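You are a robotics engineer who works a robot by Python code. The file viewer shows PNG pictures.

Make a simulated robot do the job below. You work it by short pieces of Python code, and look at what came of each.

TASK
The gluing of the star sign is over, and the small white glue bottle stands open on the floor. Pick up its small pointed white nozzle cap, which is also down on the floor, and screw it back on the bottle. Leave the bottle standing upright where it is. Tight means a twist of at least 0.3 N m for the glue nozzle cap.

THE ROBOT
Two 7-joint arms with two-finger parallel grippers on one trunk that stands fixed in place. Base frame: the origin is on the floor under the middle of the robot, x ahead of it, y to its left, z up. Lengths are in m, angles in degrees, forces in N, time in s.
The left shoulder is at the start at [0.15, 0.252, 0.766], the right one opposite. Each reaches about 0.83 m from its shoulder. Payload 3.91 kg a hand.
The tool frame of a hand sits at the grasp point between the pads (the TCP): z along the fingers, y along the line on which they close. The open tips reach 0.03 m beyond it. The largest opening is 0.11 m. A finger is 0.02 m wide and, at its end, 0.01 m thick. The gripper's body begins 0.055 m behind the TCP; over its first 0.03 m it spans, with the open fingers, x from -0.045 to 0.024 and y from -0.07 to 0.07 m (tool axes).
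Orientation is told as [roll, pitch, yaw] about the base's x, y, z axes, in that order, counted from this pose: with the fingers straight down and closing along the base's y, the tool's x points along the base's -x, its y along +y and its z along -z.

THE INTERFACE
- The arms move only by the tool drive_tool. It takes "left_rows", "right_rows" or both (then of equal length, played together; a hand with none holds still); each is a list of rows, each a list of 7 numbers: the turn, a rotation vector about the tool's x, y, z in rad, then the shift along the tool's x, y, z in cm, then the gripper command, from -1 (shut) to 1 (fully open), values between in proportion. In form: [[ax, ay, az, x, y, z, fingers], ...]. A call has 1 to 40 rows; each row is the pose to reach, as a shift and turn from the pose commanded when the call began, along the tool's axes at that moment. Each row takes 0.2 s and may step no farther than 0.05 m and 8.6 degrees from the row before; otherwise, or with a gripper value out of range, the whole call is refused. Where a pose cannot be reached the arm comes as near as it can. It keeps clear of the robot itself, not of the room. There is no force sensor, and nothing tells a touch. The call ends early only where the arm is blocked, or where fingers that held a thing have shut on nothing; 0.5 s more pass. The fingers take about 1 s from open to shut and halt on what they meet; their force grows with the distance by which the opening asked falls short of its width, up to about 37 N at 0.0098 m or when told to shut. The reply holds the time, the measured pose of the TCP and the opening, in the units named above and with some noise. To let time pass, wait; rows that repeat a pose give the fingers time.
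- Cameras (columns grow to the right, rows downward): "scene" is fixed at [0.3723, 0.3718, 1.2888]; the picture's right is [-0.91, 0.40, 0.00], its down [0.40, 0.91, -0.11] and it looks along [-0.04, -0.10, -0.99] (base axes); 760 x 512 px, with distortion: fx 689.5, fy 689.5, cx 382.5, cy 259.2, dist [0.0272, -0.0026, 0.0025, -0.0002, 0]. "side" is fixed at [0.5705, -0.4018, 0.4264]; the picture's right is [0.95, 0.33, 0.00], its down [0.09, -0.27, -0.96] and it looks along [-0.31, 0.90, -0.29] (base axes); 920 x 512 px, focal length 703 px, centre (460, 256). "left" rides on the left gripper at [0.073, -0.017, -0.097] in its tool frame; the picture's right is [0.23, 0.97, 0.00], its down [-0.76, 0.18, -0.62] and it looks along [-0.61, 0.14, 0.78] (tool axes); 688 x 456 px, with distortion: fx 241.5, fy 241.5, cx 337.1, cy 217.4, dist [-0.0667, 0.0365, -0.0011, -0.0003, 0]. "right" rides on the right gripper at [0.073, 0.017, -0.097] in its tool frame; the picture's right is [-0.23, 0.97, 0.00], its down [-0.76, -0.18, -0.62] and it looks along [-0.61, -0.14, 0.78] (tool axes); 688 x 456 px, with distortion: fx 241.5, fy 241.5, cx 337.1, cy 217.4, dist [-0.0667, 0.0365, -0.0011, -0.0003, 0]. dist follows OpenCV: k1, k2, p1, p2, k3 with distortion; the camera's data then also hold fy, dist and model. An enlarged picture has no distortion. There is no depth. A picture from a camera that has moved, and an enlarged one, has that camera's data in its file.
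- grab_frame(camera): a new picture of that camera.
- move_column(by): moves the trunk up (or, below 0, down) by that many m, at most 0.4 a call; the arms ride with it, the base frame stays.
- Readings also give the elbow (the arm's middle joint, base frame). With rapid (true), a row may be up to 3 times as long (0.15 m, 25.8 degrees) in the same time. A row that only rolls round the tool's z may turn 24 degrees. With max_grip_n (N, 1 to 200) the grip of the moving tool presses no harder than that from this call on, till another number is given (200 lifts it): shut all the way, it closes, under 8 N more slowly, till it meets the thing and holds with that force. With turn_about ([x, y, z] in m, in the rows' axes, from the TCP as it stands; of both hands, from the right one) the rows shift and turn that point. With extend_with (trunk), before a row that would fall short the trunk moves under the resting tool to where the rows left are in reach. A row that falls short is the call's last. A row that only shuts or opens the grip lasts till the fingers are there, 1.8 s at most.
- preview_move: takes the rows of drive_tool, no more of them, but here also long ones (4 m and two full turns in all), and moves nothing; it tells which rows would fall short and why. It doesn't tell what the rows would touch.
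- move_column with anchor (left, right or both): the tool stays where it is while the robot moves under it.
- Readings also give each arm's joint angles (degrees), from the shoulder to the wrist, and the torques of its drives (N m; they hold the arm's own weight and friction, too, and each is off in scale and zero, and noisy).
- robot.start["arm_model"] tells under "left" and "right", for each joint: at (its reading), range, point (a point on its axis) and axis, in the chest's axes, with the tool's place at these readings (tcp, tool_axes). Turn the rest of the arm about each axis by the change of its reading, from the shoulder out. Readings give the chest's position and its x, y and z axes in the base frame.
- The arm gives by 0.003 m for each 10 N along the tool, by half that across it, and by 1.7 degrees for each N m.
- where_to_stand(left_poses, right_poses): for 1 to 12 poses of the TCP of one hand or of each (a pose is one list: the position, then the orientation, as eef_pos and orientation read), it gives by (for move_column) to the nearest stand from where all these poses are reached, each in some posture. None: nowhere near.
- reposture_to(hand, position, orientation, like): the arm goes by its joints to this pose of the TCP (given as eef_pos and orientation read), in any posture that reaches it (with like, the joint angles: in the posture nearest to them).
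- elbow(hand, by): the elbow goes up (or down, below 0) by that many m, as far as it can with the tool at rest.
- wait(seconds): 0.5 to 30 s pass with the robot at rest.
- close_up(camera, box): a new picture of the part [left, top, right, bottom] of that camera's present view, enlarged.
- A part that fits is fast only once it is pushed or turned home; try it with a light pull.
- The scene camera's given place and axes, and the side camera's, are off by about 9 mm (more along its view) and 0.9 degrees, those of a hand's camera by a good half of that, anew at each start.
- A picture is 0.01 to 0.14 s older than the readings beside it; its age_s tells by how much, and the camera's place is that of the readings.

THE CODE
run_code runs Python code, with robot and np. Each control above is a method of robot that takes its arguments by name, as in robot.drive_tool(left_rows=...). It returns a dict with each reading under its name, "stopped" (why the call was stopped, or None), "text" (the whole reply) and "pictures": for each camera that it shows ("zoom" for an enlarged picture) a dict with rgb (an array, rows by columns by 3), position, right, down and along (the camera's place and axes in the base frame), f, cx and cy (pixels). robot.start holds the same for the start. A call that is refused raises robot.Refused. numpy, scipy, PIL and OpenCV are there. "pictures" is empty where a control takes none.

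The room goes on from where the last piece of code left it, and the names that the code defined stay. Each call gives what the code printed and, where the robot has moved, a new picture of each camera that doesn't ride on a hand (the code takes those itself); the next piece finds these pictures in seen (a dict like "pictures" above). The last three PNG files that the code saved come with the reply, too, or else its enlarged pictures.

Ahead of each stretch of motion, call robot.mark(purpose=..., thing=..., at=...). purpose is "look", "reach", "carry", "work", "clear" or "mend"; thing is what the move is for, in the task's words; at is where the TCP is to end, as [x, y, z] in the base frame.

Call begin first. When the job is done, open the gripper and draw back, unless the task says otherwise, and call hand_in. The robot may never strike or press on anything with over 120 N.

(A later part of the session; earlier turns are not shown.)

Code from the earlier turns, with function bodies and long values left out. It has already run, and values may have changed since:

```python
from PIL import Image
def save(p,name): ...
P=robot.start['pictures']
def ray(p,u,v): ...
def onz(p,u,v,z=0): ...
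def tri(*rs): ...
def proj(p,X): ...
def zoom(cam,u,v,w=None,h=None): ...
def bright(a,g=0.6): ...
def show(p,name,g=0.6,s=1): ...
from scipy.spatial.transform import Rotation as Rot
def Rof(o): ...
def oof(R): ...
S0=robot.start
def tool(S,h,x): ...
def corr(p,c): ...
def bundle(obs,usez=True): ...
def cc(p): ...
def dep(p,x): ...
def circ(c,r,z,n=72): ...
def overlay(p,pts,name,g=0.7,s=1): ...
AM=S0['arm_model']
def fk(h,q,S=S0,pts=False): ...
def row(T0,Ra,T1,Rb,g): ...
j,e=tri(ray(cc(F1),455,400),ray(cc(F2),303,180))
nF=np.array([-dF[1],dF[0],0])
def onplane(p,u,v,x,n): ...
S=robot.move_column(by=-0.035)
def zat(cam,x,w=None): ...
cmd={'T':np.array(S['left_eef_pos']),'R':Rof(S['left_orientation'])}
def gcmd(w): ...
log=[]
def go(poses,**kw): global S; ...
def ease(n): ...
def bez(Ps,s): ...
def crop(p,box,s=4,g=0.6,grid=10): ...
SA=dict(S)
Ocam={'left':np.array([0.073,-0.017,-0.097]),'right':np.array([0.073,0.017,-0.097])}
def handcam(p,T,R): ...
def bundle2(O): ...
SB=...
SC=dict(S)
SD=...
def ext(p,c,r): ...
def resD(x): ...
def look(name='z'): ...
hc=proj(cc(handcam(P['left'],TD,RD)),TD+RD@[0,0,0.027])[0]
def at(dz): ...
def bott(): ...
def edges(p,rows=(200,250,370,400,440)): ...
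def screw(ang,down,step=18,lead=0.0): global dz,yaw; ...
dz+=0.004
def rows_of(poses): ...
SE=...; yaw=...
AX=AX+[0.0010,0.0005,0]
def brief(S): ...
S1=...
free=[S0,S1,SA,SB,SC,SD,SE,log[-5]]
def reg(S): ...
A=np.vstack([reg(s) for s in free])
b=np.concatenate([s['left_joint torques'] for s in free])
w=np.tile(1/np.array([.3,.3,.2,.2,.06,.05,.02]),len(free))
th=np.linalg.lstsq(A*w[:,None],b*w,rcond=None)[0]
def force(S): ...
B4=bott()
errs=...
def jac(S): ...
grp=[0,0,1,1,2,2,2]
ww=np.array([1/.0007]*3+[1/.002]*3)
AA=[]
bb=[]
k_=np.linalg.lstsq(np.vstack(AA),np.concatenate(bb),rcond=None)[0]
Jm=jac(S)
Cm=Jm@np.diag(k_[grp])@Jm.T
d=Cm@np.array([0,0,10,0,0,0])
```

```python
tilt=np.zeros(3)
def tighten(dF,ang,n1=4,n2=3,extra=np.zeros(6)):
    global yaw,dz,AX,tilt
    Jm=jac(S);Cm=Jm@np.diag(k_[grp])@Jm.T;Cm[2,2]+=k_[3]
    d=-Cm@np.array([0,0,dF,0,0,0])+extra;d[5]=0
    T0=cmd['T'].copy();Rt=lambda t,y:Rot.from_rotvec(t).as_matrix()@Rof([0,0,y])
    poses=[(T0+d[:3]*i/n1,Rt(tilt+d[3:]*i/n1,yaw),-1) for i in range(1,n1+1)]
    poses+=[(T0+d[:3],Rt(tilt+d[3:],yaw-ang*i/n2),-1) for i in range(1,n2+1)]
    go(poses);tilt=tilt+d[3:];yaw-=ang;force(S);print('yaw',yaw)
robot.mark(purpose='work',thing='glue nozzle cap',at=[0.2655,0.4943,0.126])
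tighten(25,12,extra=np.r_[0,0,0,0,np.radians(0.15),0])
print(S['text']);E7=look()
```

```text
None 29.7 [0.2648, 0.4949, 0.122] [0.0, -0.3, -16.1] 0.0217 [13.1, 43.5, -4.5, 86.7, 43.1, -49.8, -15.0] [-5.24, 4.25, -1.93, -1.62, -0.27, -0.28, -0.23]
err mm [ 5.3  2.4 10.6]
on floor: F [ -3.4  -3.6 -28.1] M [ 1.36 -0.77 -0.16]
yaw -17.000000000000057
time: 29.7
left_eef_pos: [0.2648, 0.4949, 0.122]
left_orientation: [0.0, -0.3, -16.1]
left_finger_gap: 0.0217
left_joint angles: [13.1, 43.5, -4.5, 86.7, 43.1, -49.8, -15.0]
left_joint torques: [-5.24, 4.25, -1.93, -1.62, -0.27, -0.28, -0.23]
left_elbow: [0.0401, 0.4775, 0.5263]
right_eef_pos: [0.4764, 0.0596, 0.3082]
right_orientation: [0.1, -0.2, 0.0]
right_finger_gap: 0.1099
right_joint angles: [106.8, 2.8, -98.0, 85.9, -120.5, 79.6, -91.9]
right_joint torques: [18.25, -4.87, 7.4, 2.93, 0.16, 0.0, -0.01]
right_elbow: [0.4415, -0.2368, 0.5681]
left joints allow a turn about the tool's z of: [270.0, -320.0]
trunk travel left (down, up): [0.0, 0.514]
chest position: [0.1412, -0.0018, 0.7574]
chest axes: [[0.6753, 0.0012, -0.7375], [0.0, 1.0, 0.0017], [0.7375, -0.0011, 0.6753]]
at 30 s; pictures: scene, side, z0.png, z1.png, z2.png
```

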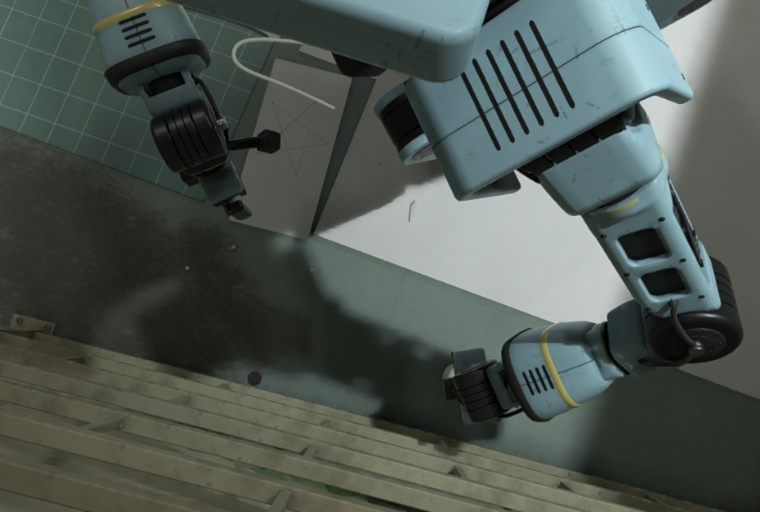

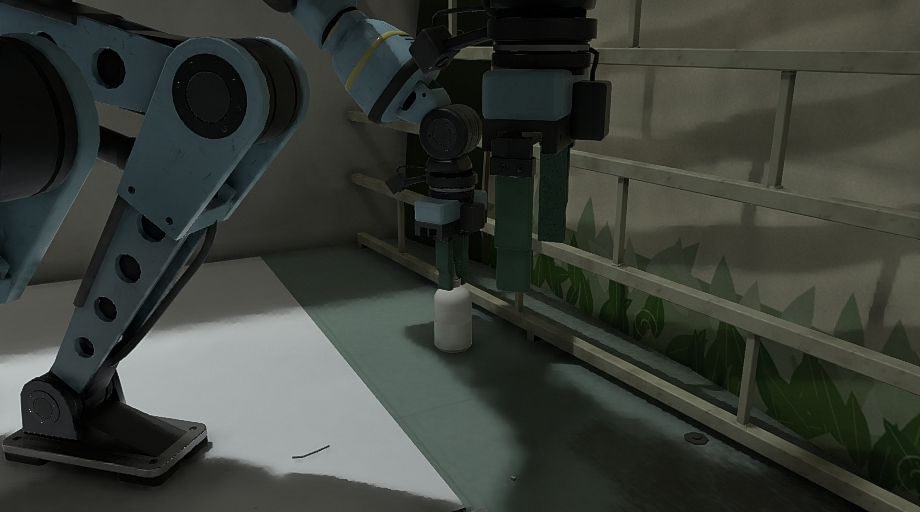

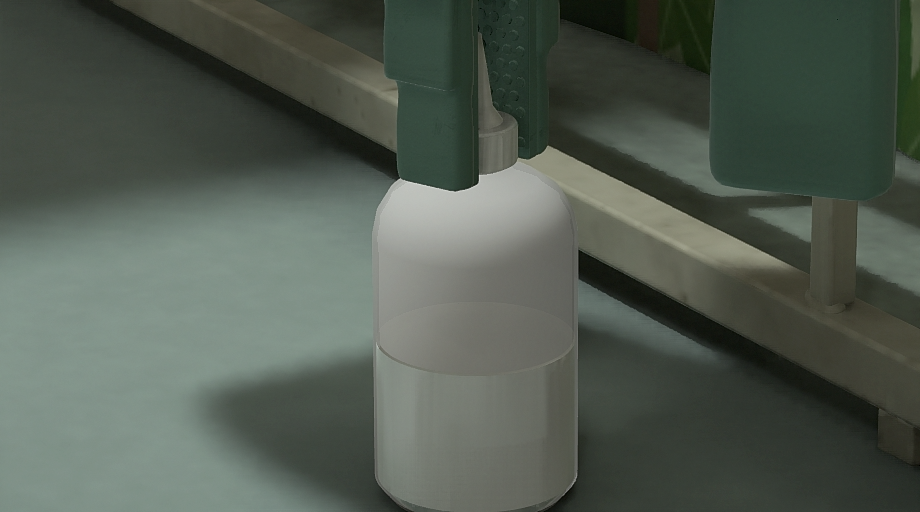

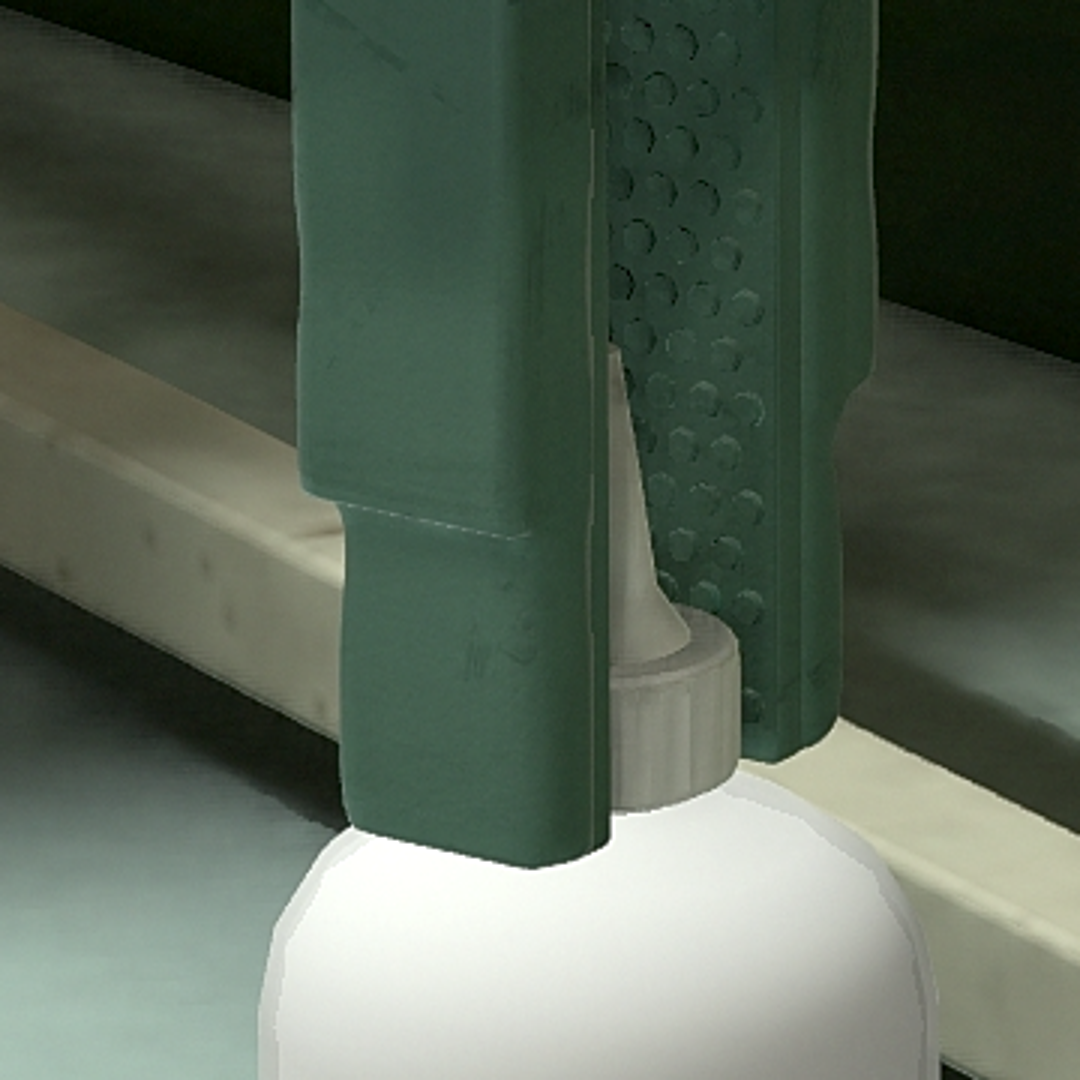

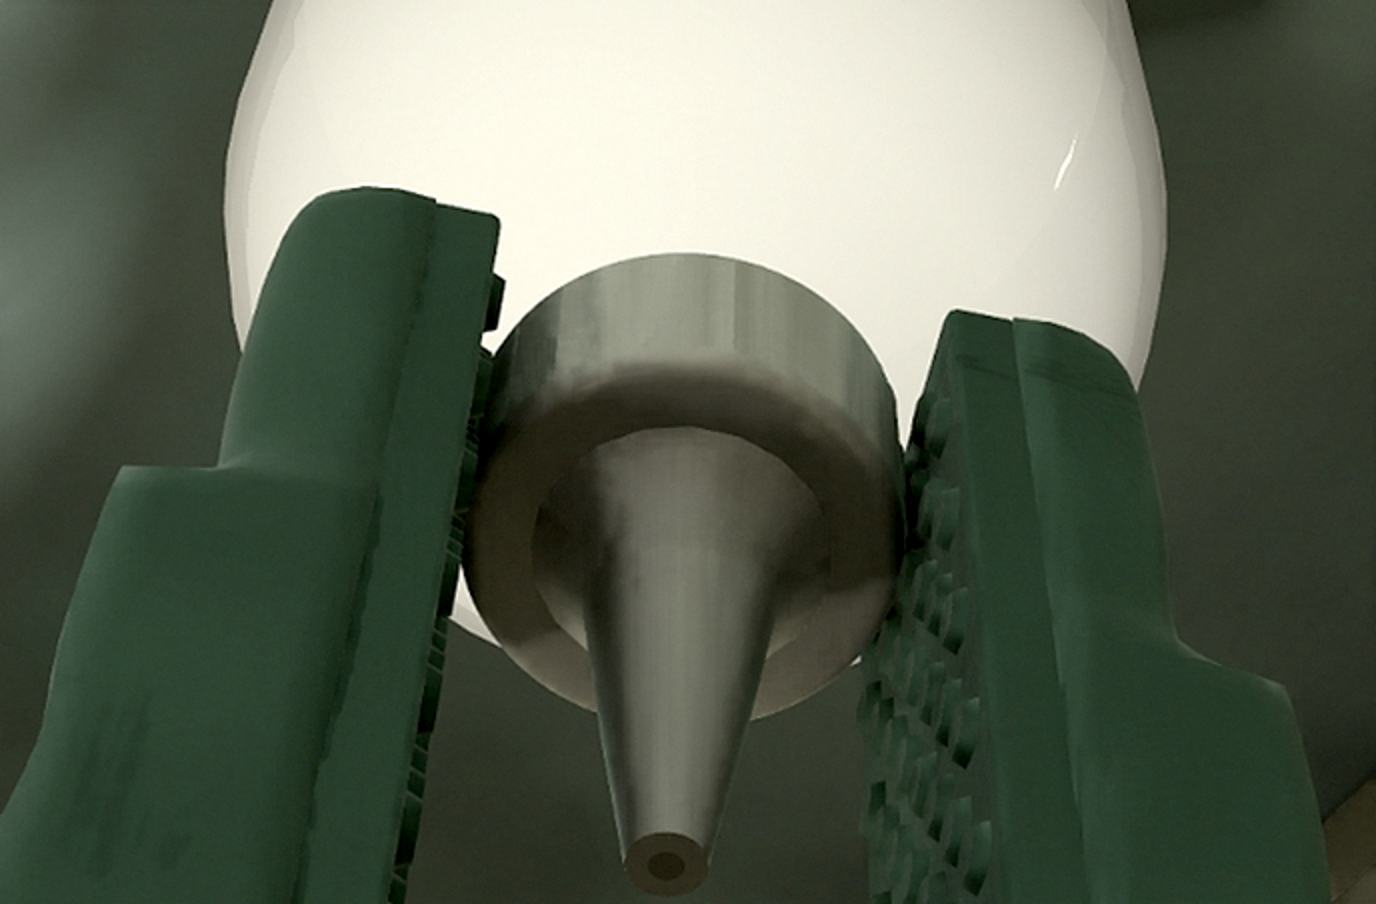

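```python
rng=np.array(AM['left']['range']);mid=rng.mean(1);half=(rng[:,1]-rng[:,0])/2
def jacq(h,q,S):
    T,R,J=fk(h,q,S,True);return np.array([np.r_[np.cross(a,T-p),a] for p,a in J]).T
from scipy.optimize import minimize
def ik(h,T,R,q0,cost,S=SA):
    def con(q):
        t,r=fk(h,q*100,S);return np.r_[(t-T)*5,Rot.from_matrix(r@R.T).as_rotvec()]
    s=minimize(lambda q:cost(q*100),np.array(q0)/100,constraints={'type':'eq','fun':con},bounds=rng/100,method='SLSQP',options={'ftol':1e-9,'maxiter':200})
    return s.x*100,np.linalg.norm(con(s.x))
costs={'sq':lambda q:np.sum(((q-mid)/half)**2),'p4':lambda q:np.sum(((q-mid)/half)**4),'raw':lambda q:np.sum(((q-mid)/100)**2),'lin':lambda q:np.sum((q-mid)**2/half/100)}
for s in [log[i] for i in (0,1,3,4,5,6,8,12,15)]:
    q=np.array(s['left_joint angles']);T,R=fk('left',q,SA)
    print(q[2],{k:round(ik('left',T,R,q,c)[0][2],1) for k,c in costs.items()})
print('knee',tri(ray(cc(P['side']),295,85),ray(cc(P['scene']),400,150)))
```

```text
-11.8 {'sq': np.float64(-32.8), 'p4': np.float64(-57.5), 'raw': np.float64(-4.0), 'lin': np.float64(-16.9)}
-11.5 {'sq': np.float64(-17.8), 'p4': np.float64(-53.3), 'raw': np.float64(-1.6), 'lin': np.float64(-7.9)}
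51.3 {'sq': np.float64(6.8), 'p4': np.float64(33.5), 'raw': np.float64(76.3), 'lin': np.float64(44.4)}
59.6 {'sq': np.float64(31.6), 'p4': np.float64(55.1), 'raw': np.float64(94.7), 'lin': np.float64(76.3)}
10.0 {'sq': np.float64(-28.4), 'p4': np.float64(-33.1), 'raw': np.float64(-6.6), 'lin': np.float64(-18.6)}
-22.0 {'sq': np.float64(-49.5), 'p4': np.float64(-43.1), 'raw': np.float64(-47.3), 'lin': np.float64(-48.1)}
-50.3 {'sq': np.float64(-65.9), 'p4': np.float64(-79.0), 'raw': np.float64(-73.6), 'lin': np.float64(-68.9)}
24.4 {'sq': np.float64(-15.2), 'p4': np.float64(-1.3), 'raw': np.float64(21.6), 'lin': np.float64(1.2)}
-4.5 {'sq': np.float64(-38.5), 'p4': np.float64(-39.0), 'raw': np.float64(-28.0), 'lin': np.float64(-33.4)}
knee (array([0.23791103, 0.14985757, 0.39068793]), [np.float64(0.00038506864542470285), np.float64(0.000385068645424687)])
at 30 s; pictures: none, as the robot has not moved
```

```python
data=[np.array(log[i]['left_joint angles']) for i in (0,1,3,4,5,6,7,8,9,11,12,13,14,15)]
models={}
for name,W in {'sq':1/half**2,'raw':np.ones(7)/130**2}.items():
    N=[]
    for q in data:
        nv=np.linalg.svd(jacq('left',q,SA))[2][-1];N.append(nv*np.sign(nv[2]))
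    N=np.array(N);A=N*W*1e4;b=np.sum(A*(np.array(data)-mid),1)
    c_=mid+np.linalg.solve(A.T@A+1e-3*np.eye(7),A.T@b);print(name,np.round(c_),np.round(b-A@(c_-mid),1))
    models[name]=(lambda W,c_:lambda q:np.sum(W*(q-c_)**2))(W,c_)
    print([(q[2],round(float(ik('left',*fk('left',q,SA),q,models[name])[0][2]))) for q in data])
```

```text
sq [ 45.  22. -16.  73.   5.   6. -39.] [-0.3 -0.1  0.3 -2.1  0.3 -1.3  1.1  1.  -0.   2.2  2.4  0.6 -1.8 -1.9]
[(np.float64(-11.8), -11), (np.float64(-11.5), -11), (np.float64(51.3), 51), (np.float64(59.6), 67), (np.float64(10.0), 10), (np.float64(-22.0), -18), (np.float64(-37.9), -41), (np.float64(-50.3), -53), (np.float64(49.4), 50), (np.float64(36.6), 33), (np.float64(24.4), 21), (np.float64(12.1), 11), (np.float64(-0.5), 2), (np.float64(-4.5), -2)]
raw [ 12.  34.   1.  73.  25. -76.  25.] [-0.5  0.4  0.3  0.3  0.6  0.2  0.9 -0.9 -0.8 -0.2  0.   0.  -0.1 -0.2]
[(np.float64(-11.8), -11), (np.float64(-11.5), -12), (np.float64(51.3), 51), (np.float64(59.6), 59), (np.float64(10.0), 9), (np.float64(-22.0), -22), (np.float64(-37.9), -39), (np.float64(-50.3), -49), (np.float64(49.4), 50), (np.float64(36.6), 37), (np.float64(24.4), 24), (np.float64(12.1), 12), (np.float64(-0.5), 0), (np.float64(-4.5), -4)]
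at 30 s; pictures: none, as the robot has not moved
```

```python
from scipy.spatial.transform import Slerp
cmdR={'T':np.array([0.4765,0.059,0.3083]),'R':Rof([0,-0.1,0])}
def rowsR(poses): return [[float(x) for x in row(cmdR['T'],cmdR['R'],T,R,g)] for T,R,g in poses]
def side_R(az,tl):
    az,tl=np.radians([az,tl]);z=np.array([np.cos(az)*np.cos(tl),np.sin(az)*np.cos(tl),-np.sin(tl)])
    x=np.array([0,0,1.])-z*z[2];x/=np.linalg.norm(x);return np.c_[x,np.cross(z,x),z]
Q=np.array([0.46,0.10,0.215])   # right TCP on the bottle's axis, 0.038 over its base
RQ=side_R(78,10);LQ=Q+[0,0,0.1225-0.038]
Tn=np.array([0.2650,0.4946,0.1232]);tn=np.radians([0,-0.3,0])
def Rl(y): return Rof([0,0,y])@Rof([0,0,-16.5]).T@Rot.from_rotvec(tn).as_matrix()@Rof([0,0,-16.5])
n=22;ss=ease(n);tt=np.arange(1,n+1)/n
Lp=[((cmd['T']+Tn)/2,Rl(-16.5),-1),(Tn,Rl(-16.5),-1)]+[(bez([Tn,Tn+[0,-0.01,0.10],[0.47,0.30,0.28],LQ],s),Rl(-16.5+86.5*min(1,1.5*s)),-1) for s in ss]
sl=Slerp([0,1],Rot.from_matrix([cmdR['R'],RQ]));print(np.degrees(Rot.from_matrix(cmdR['R'].T@RQ).magnitude()))
Qpre=Q-RQ[:,2]*0.075
m_=len(Lp);s2=ease(m_)
Rp=[(bez([cmdR['T'],[0.47,-0.03,0.25],Qpre],s),sl(min(1,i/19.)).as_matrix(),1) for i,s in zip(range(1,m_+1),s2)]
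ql={k:np.array(S['left_joint angles']) for k in models};qr=np.array(S['right_joint angles'])
def skel(h,q):
    T,R,J=fk(h,q,SA,True);pts=[]
    for a,b,r in [(J[1][0],J[3][0],.065),(J[3][0],J[4][0],.06),(J[4][0],J[5][0],.055),(J[5][0],T-R[:,2]*.1,.04)]: pts+=[(a+(b-a)*t,r) for t in np.linspace(0,1,6)]
    pts+=[(T+R@[-.01,y,-.085],.04) for y in(-.04,0,.04)]+[(T+R@(Ocam[h]+[.01,0,-.015]),.022)]
    return pts,J[3][0]
for i,(l,r) in enumerate(zip(Lp,Rp)):
    q0=qr.copy();qr,er=ik('right',r[0],r[1],qr,lambda q:np.sum(((q-q0)/100)**2));pr,elr=skel('right',qr);out=[]
    for k in models:
        ql[k],e=ik('left',l[0],l[1],ql[k],models[k]);pl,el=skel('left',ql[k])
        out+=[round(min((j-p)@nF-rr-0.011 for p,rr in pl),3),round(min(np.linalg.norm(p-p2)-rr-r2 for p,rr in pl for p2,r2 in pr),3)]
    if i%2: print(i,np.round(l[0],3),np.array(out),np.round(ql['raw']),np.round(qr),np.round(elr,2),round(er,4))
print(robot.preview_move(left_rows=rows_of(Lp+[Lp[-1]]),right_rows=rowsR(Rp+[(Q,RQ,1)]))['text'])
```

```text
122.40254716474614
1 [0.265 0.495 0.123] [0.024 0.358 0.024 0.358] [ 13.  44.  -4.  87.  43. -50. -15.] [ 104.    8.  -93.   87. -117.   74.  -90.] [ 0.43 -0.27  0.55] 0.0
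3 [0.266 0.492 0.137] [0.026 0.374 0.026 0.374] [ 11.  43.  -1.  91.  42. -53.  -9.] [ 100.   13.  -89.   88. -113.   68.  -89.] [ 0.42 -0.3   0.54] 0.0
5 [0.273 0.484 0.157] [0.031 0.374 0.031 0.374] [  9.  41.   3.  96.  40. -58.   1.] [  95.   18.  -85.   88. -109.   61.  -89.] [ 0.4  -0.33  0.52] 0.0
7 [0.289 0.466 0.182] [0.039 0.374 0.039 0.374] [  9.  38.   7. 102.  37. -66.  14.] [  90.   22.  -80.   88. -103.   55.  -90.] [ 0.37 -0.35  0.51] 0.0
9 [0.315 0.436 0.207] [0.054 0.374 0.054 0.374] [ 13.  33.   8. 109.  33. -75.  29.] [ 84.  25. -76.  86. -95.  49. -93.] [ 0.35 -0.37  0.49] 0.0
11 [0.348 0.394 0.231] [0.076 0.358 0.076 0.358] [ 20.  26.   7. 114.  26. -87.  44.] [ 77.  26. -71.  84. -87.  44. -98.] [ 0.32 -0.37  0.48] 0.0
13 [0.384 0.341 0.252] [0.098 0.292 0.098 0.292] [ 28.  16.   5. 116.  17. -97.  59.] [  70.   26.  -64.   82.  -78.   41. -104.] [ 0.29 -0.37  0.46] 0.0
15 [0.417 0.283 0.269] [0.116 0.231 0.116 0.231] [  35.    5.    2.  117.    5. -104.   71.] [  63.   24.  -58.   79.  -69.   39. -110.] [ 0.25 -0.36  0.44] 0.0
17 [0.441 0.225 0.282] [0.147 0.183 0.147 0.183] [  40.   -1.   -4.  115.   -2. -107.   73.] [  56.   20.  -51.   76.  -61.   39. -115.] [ 0.22 -0.35  0.43] 0.0
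19 [0.455 0.171 0.291] [0.18  0.136 0.18  0.136] [  43.   -7.   -9.  112.   -9. -108.   76.] [  52.   18.  -47.   74.  -57.   39. -118.] [ 0.2  -0.33  0.42] 0.0
21 [0.46  0.128 0.297] [0.211 0.097 0.211 0.097] [  44.  -12.  -13.  110.  -13. -108.   78.] [  52.   17.  -47.   73.  -57.   38. -118.] [ 0.2  -0.33  0.42] 0.0
23 [0.46 0.1  0.3 ] [0.233 0.074 0.233 0.074] [  44.  -15.  -15.  108.  -16. -108.   80.] [  52.   16.  -47.   73.  -57.   38. -119.] [ 0.2  -0.32  0.42] 0.0
every row is in reach
at 30 s; pictures: scene, side
```

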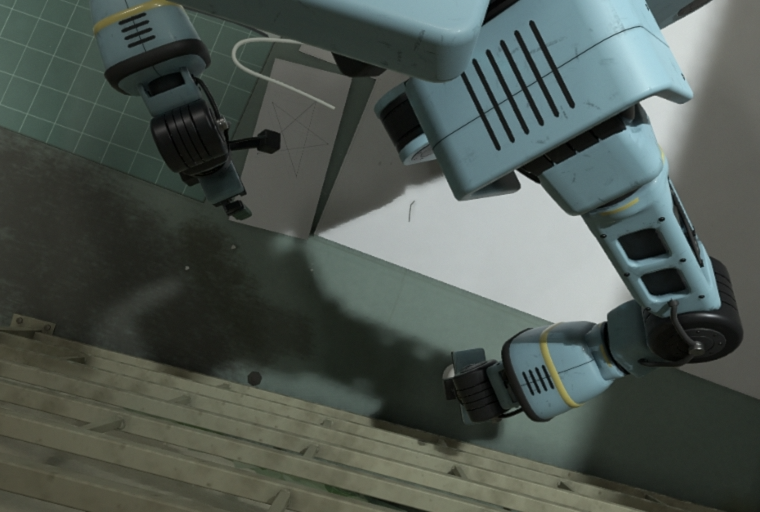

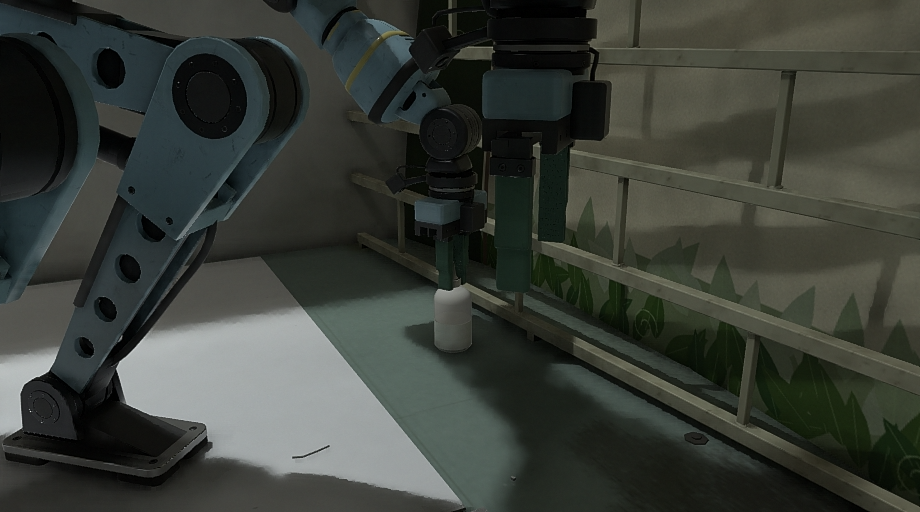

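```python
Q=np.array([0.46,0.15,0.22]);RQ=side_R(80,6);LQ=Q+[0,0,0.1225-0.035]
Lp=[((cmd['T']+Tn)/2,Rl(-16.5),-1),(Tn,Rl(-16.5),-1)]+[(bez([Tn,Tn+[0,-0.01,0.10],[0.48,0.32,0.29],LQ],s),Rl(-16.5+86.5*min(1,1.3*s)),-1) for s in ss]
sl=Slerp([0,1],Rot.from_matrix([cmdR['R'],RQ]));e19=np.r_[ease(20),np.ones(4)]
Rp=[(bez([cmdR['T'],[0.47,0.02,0.26],Q-RQ[:,2]*0.12,Q],s),sl(min(1,e)).as_matrix(),1) for e,s in zip(e19,s2)]
ql=np.array(S['left_joint angles']);qr=np.array(S['right_joint angles'])
for i,(l,r) in enumerate(zip(Lp,Rp)):
    q0=qr.copy();qr,er=ik('right',r[0],r[1],qr,lambda q:np.sum(((q-q0)/100)**2));pr,elr=skel('right',qr)
    ql,e=ik('left',l[0],l[1],ql,models['raw']);pl,el=skel('left',ql)
    fg=min(np.linalg.norm((r[0]+r[1]@[0,sy*.055,z]-l[0])[:2])-.0275 for sy in(-1,1) for z in(-.05,-.02,0,.03))
    if i%2: print(i,np.round([min((j-p)@nF-rr-0.011 for p,rr in pl),min(np.linalg.norm(p-p2)-rr-r2 for p,rr in pl for p2,r2 in pr),fg],3),np.round(ql),np.round(el,2),np.round(qr))
print(robot.preview_move(left_rows=rows_of(Lp+[(LQ,Rl(20),-1)]),right_rows=rowsR(Rp+[(Q,RQ,0)]))['text'])
```

```text
1 [0.024 0.345 0.411] [ 13.  44.  -4.  87.  43. -50. -15.] [0.04 0.48 0.53] [ 105.    6.  -96.   86. -119.   76.  -91.]
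3 [0.026 0.369 0.413] [ 11.  43.  -1.  91.  42. -53.  -9.] [0.03 0.48 0.53] [ 102.   10.  -92.   87. -116.   71.  -91.]
5 [0.029 0.374 0.409] [  9.  42.   3.  96.  41. -57.  -0.] [0.02 0.48 0.53] [  97.   14.  -88.   86. -111.   65.  -91.]
7 [0.035 0.374 0.394] [  9.  39.   6. 102.  38. -65.  11.] [0.02 0.46 0.52] [  91.   18.  -83.   85. -105.   57.  -92.]
9 [0.045 0.363 0.363] [ 13.  35.   8. 108.  34. -74.  24.] [0.03 0.45 0.5 ] [ 84.  20. -77.  82. -96.  50. -96.]
11 [0.06  0.33  0.318] [ 20.  30.   7. 113.  29. -85.  39.] [0.05 0.42 0.47] [  76.   20.  -70.   78.  -85.   45. -102.]
13 [0.082 0.276 0.258] [ 28.  22.   4. 116.  22. -96.  52.] [0.08 0.38 0.44] [  68.   17.  -63.   74.  -75.   42. -110.]
15 [0.1   0.207 0.18 ] [  36.   12.    2.  117.   12. -104.   63.] [0.12 0.32 0.42] [  62.   12.  -56.   68.  -67.   41. -116.]
17 [0.119 0.147 0.107] [  41.    2.   -1.  116.    2. -109.   72.] [0.14 0.27 0.41] [  58.    7.  -50.   62.  -61.   42. -122.]
19 [0.147 0.103 0.049] [  43.   -3.   -5.  115.   -4. -111.   74.] [0.16 0.23 0.41] [  57.    1.  -46.   56.  -57.   43. -126.]
21 [0.174 0.072 0.025] [  44.   -7.   -9.  113.   -8. -111.   76.] [0.17 0.21 0.41] [  58.   -2.  -46.   51.  -57.   43. -129.]
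23 [0.194 0.063 0.027] [  44.  -10.  -11.  113.  -11. -111.   77.] [0.17 0.19 0.41] [  59.   -5.  -45.   47.  -57.   43. -130.]
every row is in reach
at 30 s; pictures: scene, side
```

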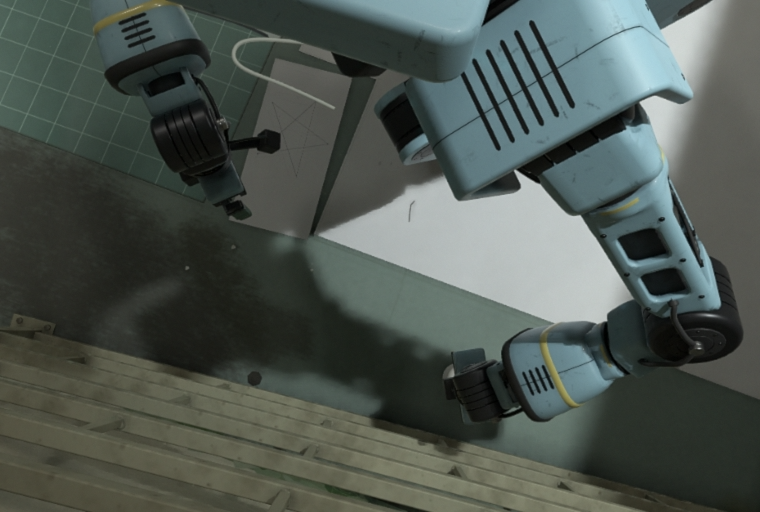

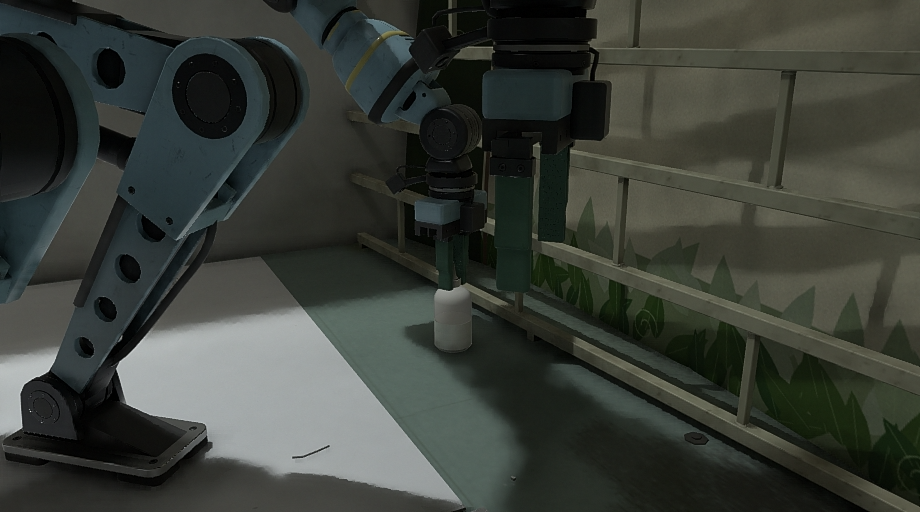

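```python
def go2(Lp,Rp,**kw):
    global S
    a={}
    if Lp: a['left_rows']=[[float(x) for x in r] for r in rows_of(Lp)]
    if Rp: a['right_rows']=rowsR(Rp)
    S=robot.drive_tool(**a,**kw)
    if Lp: cmd['T'],cmd['R']=np.array(Lp[-1][0]),Lp[-1][1]
    if Rp: cmdR['T'],cmdR['R']=np.array(Rp[-1][0]),Rp[-1][1]
    log.append({k:v for k,v in S.items() if k!='pictures'});print(S['text'])
    print('err mm',np.round(1000*(np.array(S['left_eef_pos'])-cmd['T']),1),np.round(1000*(np.array(S['right_eef_pos'])-cmdR['T']),1))
robot.mark(purpose='carry',thing='glue bottle',at=[float(x) for x in LQ])
go2(Lp,Rp);SF=dict(S)
G1=robot.grab_frame(camera='right')['pictures']['right'];G1['cam']='right';G2=zoom('left',hc[0],hc[1]-30,260);G3=zat('side',Q+[0,0,0.03],400)
show(G1,'z0.png',0.7,2);show(G2,'z1.png',0.7,2);show(G3,'z2.png',0.7)
```

```text
time: 35.0
left_eef_pos: [0.4598, 0.1507, 0.3079]
left_orientation: [0.3, -0.1, 70.0]
left_finger_gap: 0.0216
left_joint angles: [46.9, -0.5, -18.0, 112.5, -0.9, -112.2, 87.7]
left_joint torques: [6.77, -0.9, 0.26, 5.42, 0.08, 0.05, -0.08]
left_elbow: [0.1816, 0.2434, 0.4115]
right_eef_pos: [0.4578, 0.15, 0.2197]
right_orientation: [-1.7, 84.0, -101.7]
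right_finger_gap: 0.1099
right_joint angles: [59.2, -4.8, -46.1, 47.4, -55.9, 42.6, -130.4]
right_joint torques: [10.29, -8.1, 0.48, 5.23, 0.5, 0.45, 0.0]
right_elbow: [0.2402, -0.2048, 0.4256]
left joints allow a turn about the tool's z of: [320.0, -10.0]
right joints allow a turn about the tool's z of: [340.0, -40.0]
trunk travel left (down, up): [0.0, 0.514]
chest position: [0.1418, 0.0005, 0.7581]
chest axes: [[0.6747, 0.0, -0.7381], [0.0, 1.0, 0.0], [0.7381, 0.0, 0.6747]]
err mm [-0.2  0.7  0.4] [-2.2  0.  -0.3]
at 35 s; pictures: scene, side, z0.png, z1.png, z2.png
```

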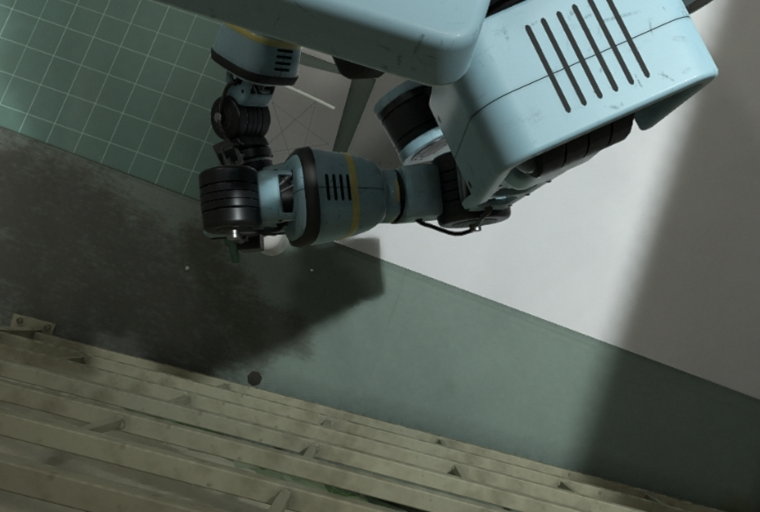

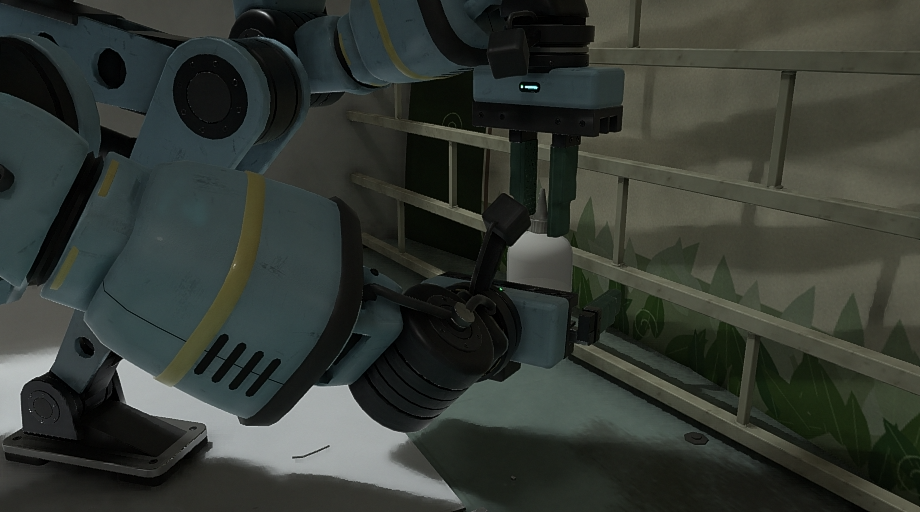

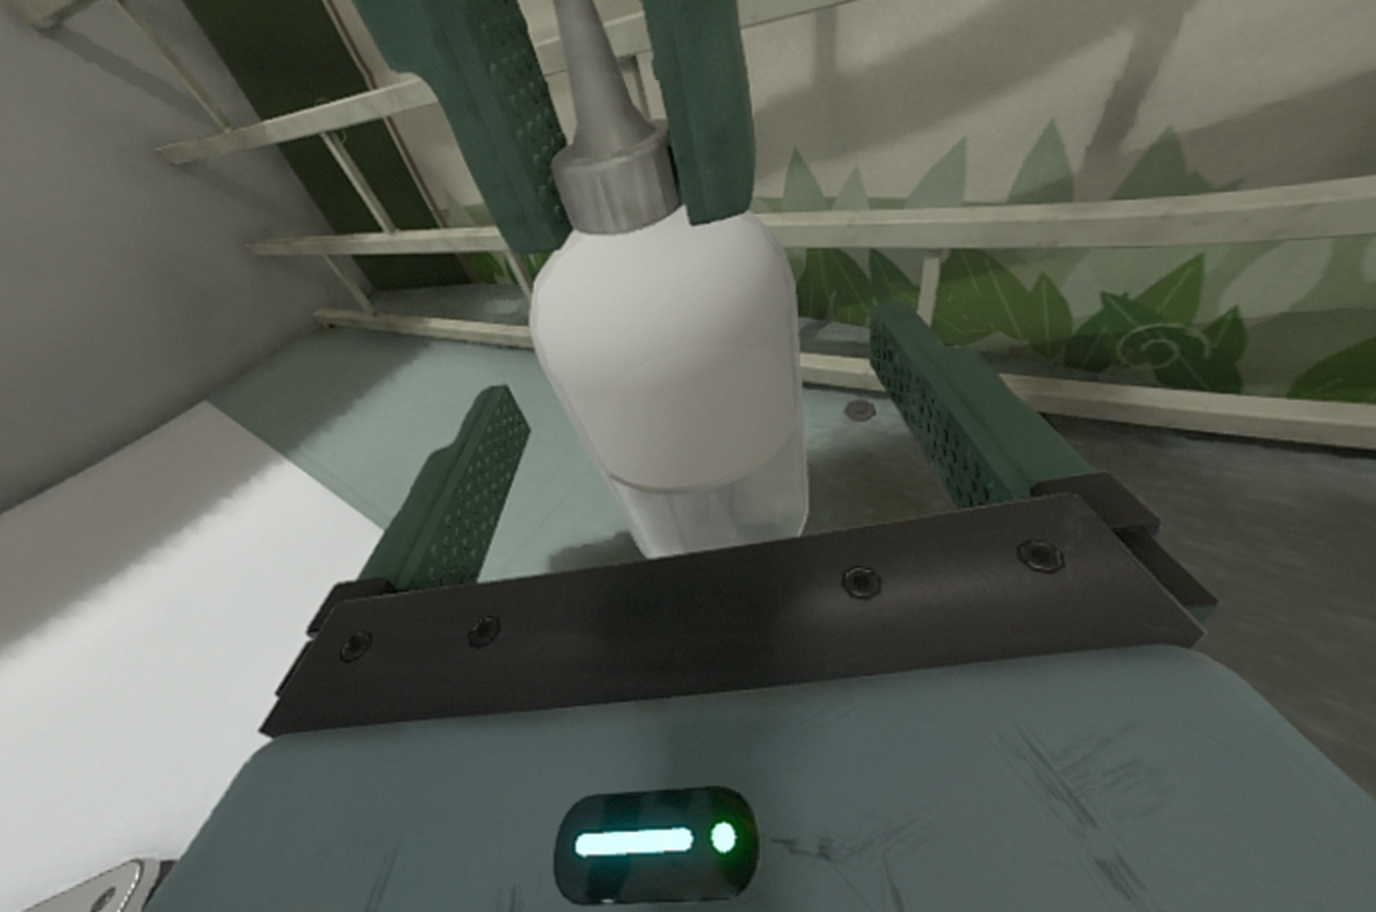

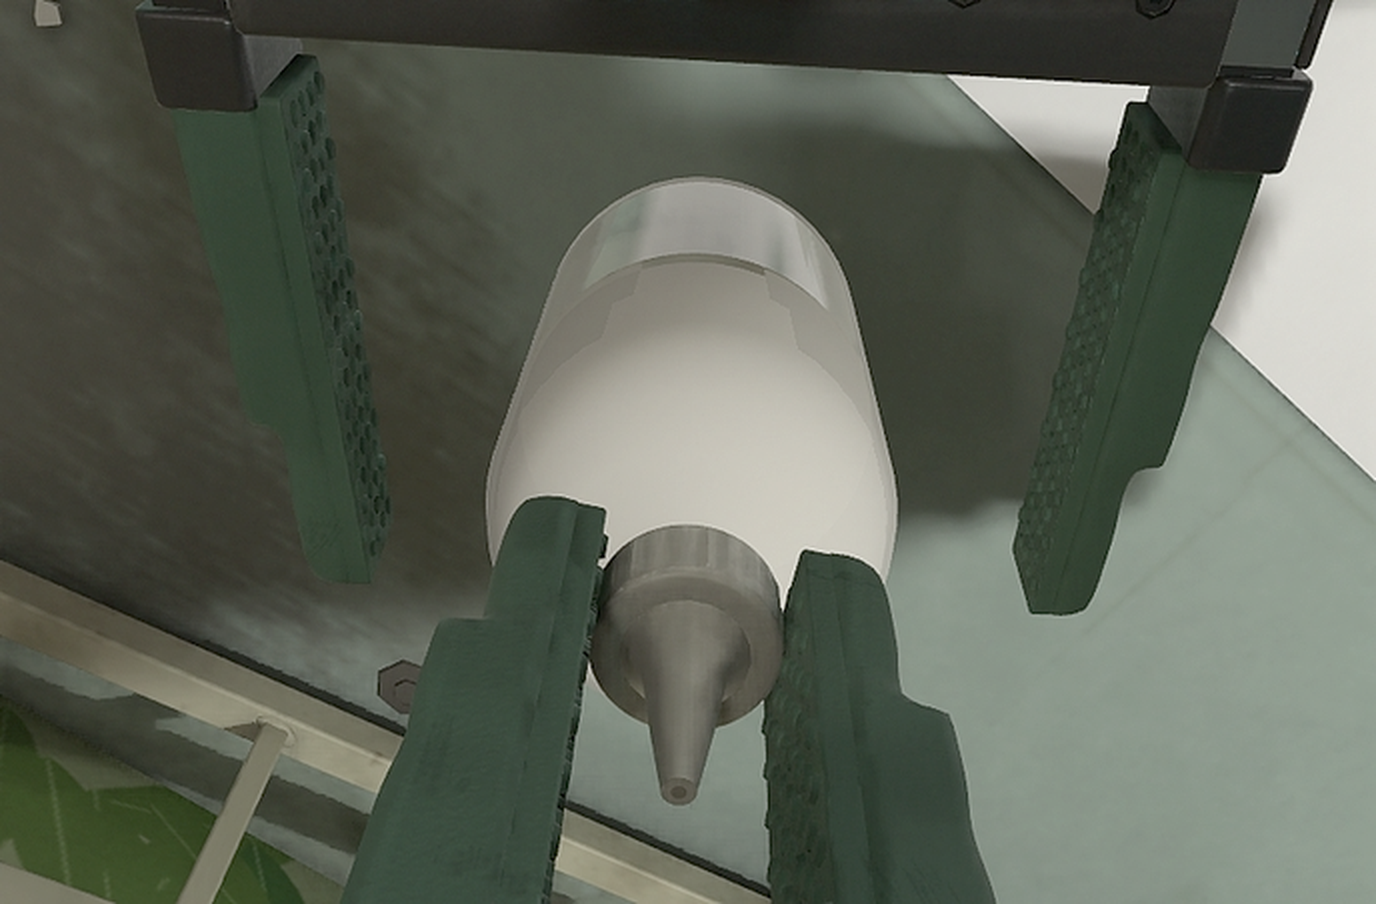

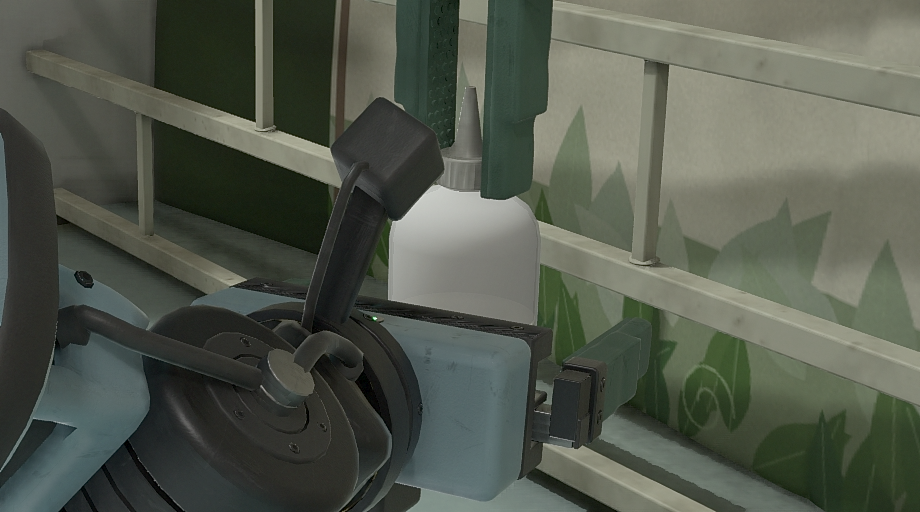

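```python
Q2=Q+[0.0019,-0.0003,0]
robot.mark(purpose='reach',thing='glue bottle',at=[float(x) for x in Q2])
go2(None,[(Q2,RQ,gcmd(0.085)),(Q2,RQ,-1)],max_grip_n=26);SG=dict(S)
def look2():
    a=zoom('left',*hc,116);b=zoom('right',315,105,150);return a,b
H0=look2()
if 0.05<S['right_finger_gap']<0.058:
    robot.mark(purpose='work',thing='glue nozzle cap',at=[float(x) for x in LQ])
    go2([(LQ,Rl(70-a),-1) for a in (4,9,14,19,23,26)],None);yaw=44;SH=dict(S)
    H1=look2()
    im=Image.new('RGB',(1376,904))
    for i,p in enumerate(H0+H1): im.paste(crop(p,(0,0,688,452),1),(688*(i//2),452*(i%2)))
    im.save('z0.png')
    im=Image.new('RGB',(1440,900))
    for i,p in enumerate([H0[0],H1[0]]): im.paste(crop(p,(222,100,462,400),3),(720*i,0))
    im.save('z1.png')
```

```text
time: 37.6
left_eef_pos: [0.4598, 0.1506, 0.3082]
left_orientation: [0.2, -0.1, 70.0]
left_finger_gap: 0.0216
left_joint angles: [46.9, -0.5, -18.0, 112.5, -0.9, -112.2, 87.7]
left_joint torques: [7.3, -1.06, -0.05, 5.13, 0.0, -0.08, -0.07]
left_elbow: [0.1816, 0.2434, 0.4115]
right_eef_pos: [0.4605, 0.1502, 0.2189]
right_orientation: [-1.9, 84.0, -101.9]
right_finger_gap: 0.0523
right_joint angles: [59.6, -5.0, -45.9, 46.7, -55.8, 42.9, -130.5]
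right_joint torques: [10.73, -8.87, 0.77, 5.29, 0.58, 0.52, -0.06]
right_elbow: [0.2397, -0.1992, 0.4277]
right joints allow a turn about the tool's z of: [340.0, -40.0]
trunk travel left (down, up): [0.0, 0.514]
chest position: [0.1418, 0.0005, 0.7581]
chest axes: [[0.6747, 0.0, -0.7381], [0.0, 1.0, 0.0], [0.7381, 0.0, 0.6747]]
err mm [-0.2  0.6  0.7] [-1.4  0.5 -1.1]
time: 39.1
left_eef_pos: [0.46, 0.1508, 0.3078]
left_orientation: [0.1, -0.3, 44.8]
left_finger_gap: 0.0217
left_joint angles: [49.1, 5.9, -23.2, 112.6, 6.2, -111.5, 70.3]
left_joint torques: [8.18, 0.4, 0.48, 5.02, 0.16, 0.06, -0.48]
left_elbow: [0.1883, 0.2731, 0.4137]
right_eef_pos: [0.4606, 0.1504, 0.2186]
right_orientation: [-1.5, 83.9, -102.8]
right_finger_gap: 0.0524
right_joint angles: [59.0, -5.1, -45.6, 47.3, -55.7, 42.0, -130.8]
right_joint torques: [10.8, -8.44, 0.43, 4.86, 0.39, 0.98, -0.13]
right_elbow: [0.2415, -0.2007, 0.421]
left joints allow a turn about the tool's z of: [320.0, -40.0]
trunk travel left (down, up): [0.0, 0.514]
chest position: [0.1418, 0.0005, 0.7581]
chest axes: [[0.6747, 0.0, -0.7381], [0.0, 1.0, -0.0001], [0.7381, 0.0, 0.6747]]
err mm [0.  0.8 0.3] [-1.3  0.7 -1.4]
at 39 s; pictures: scene, side, z0.png, z1.png
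```

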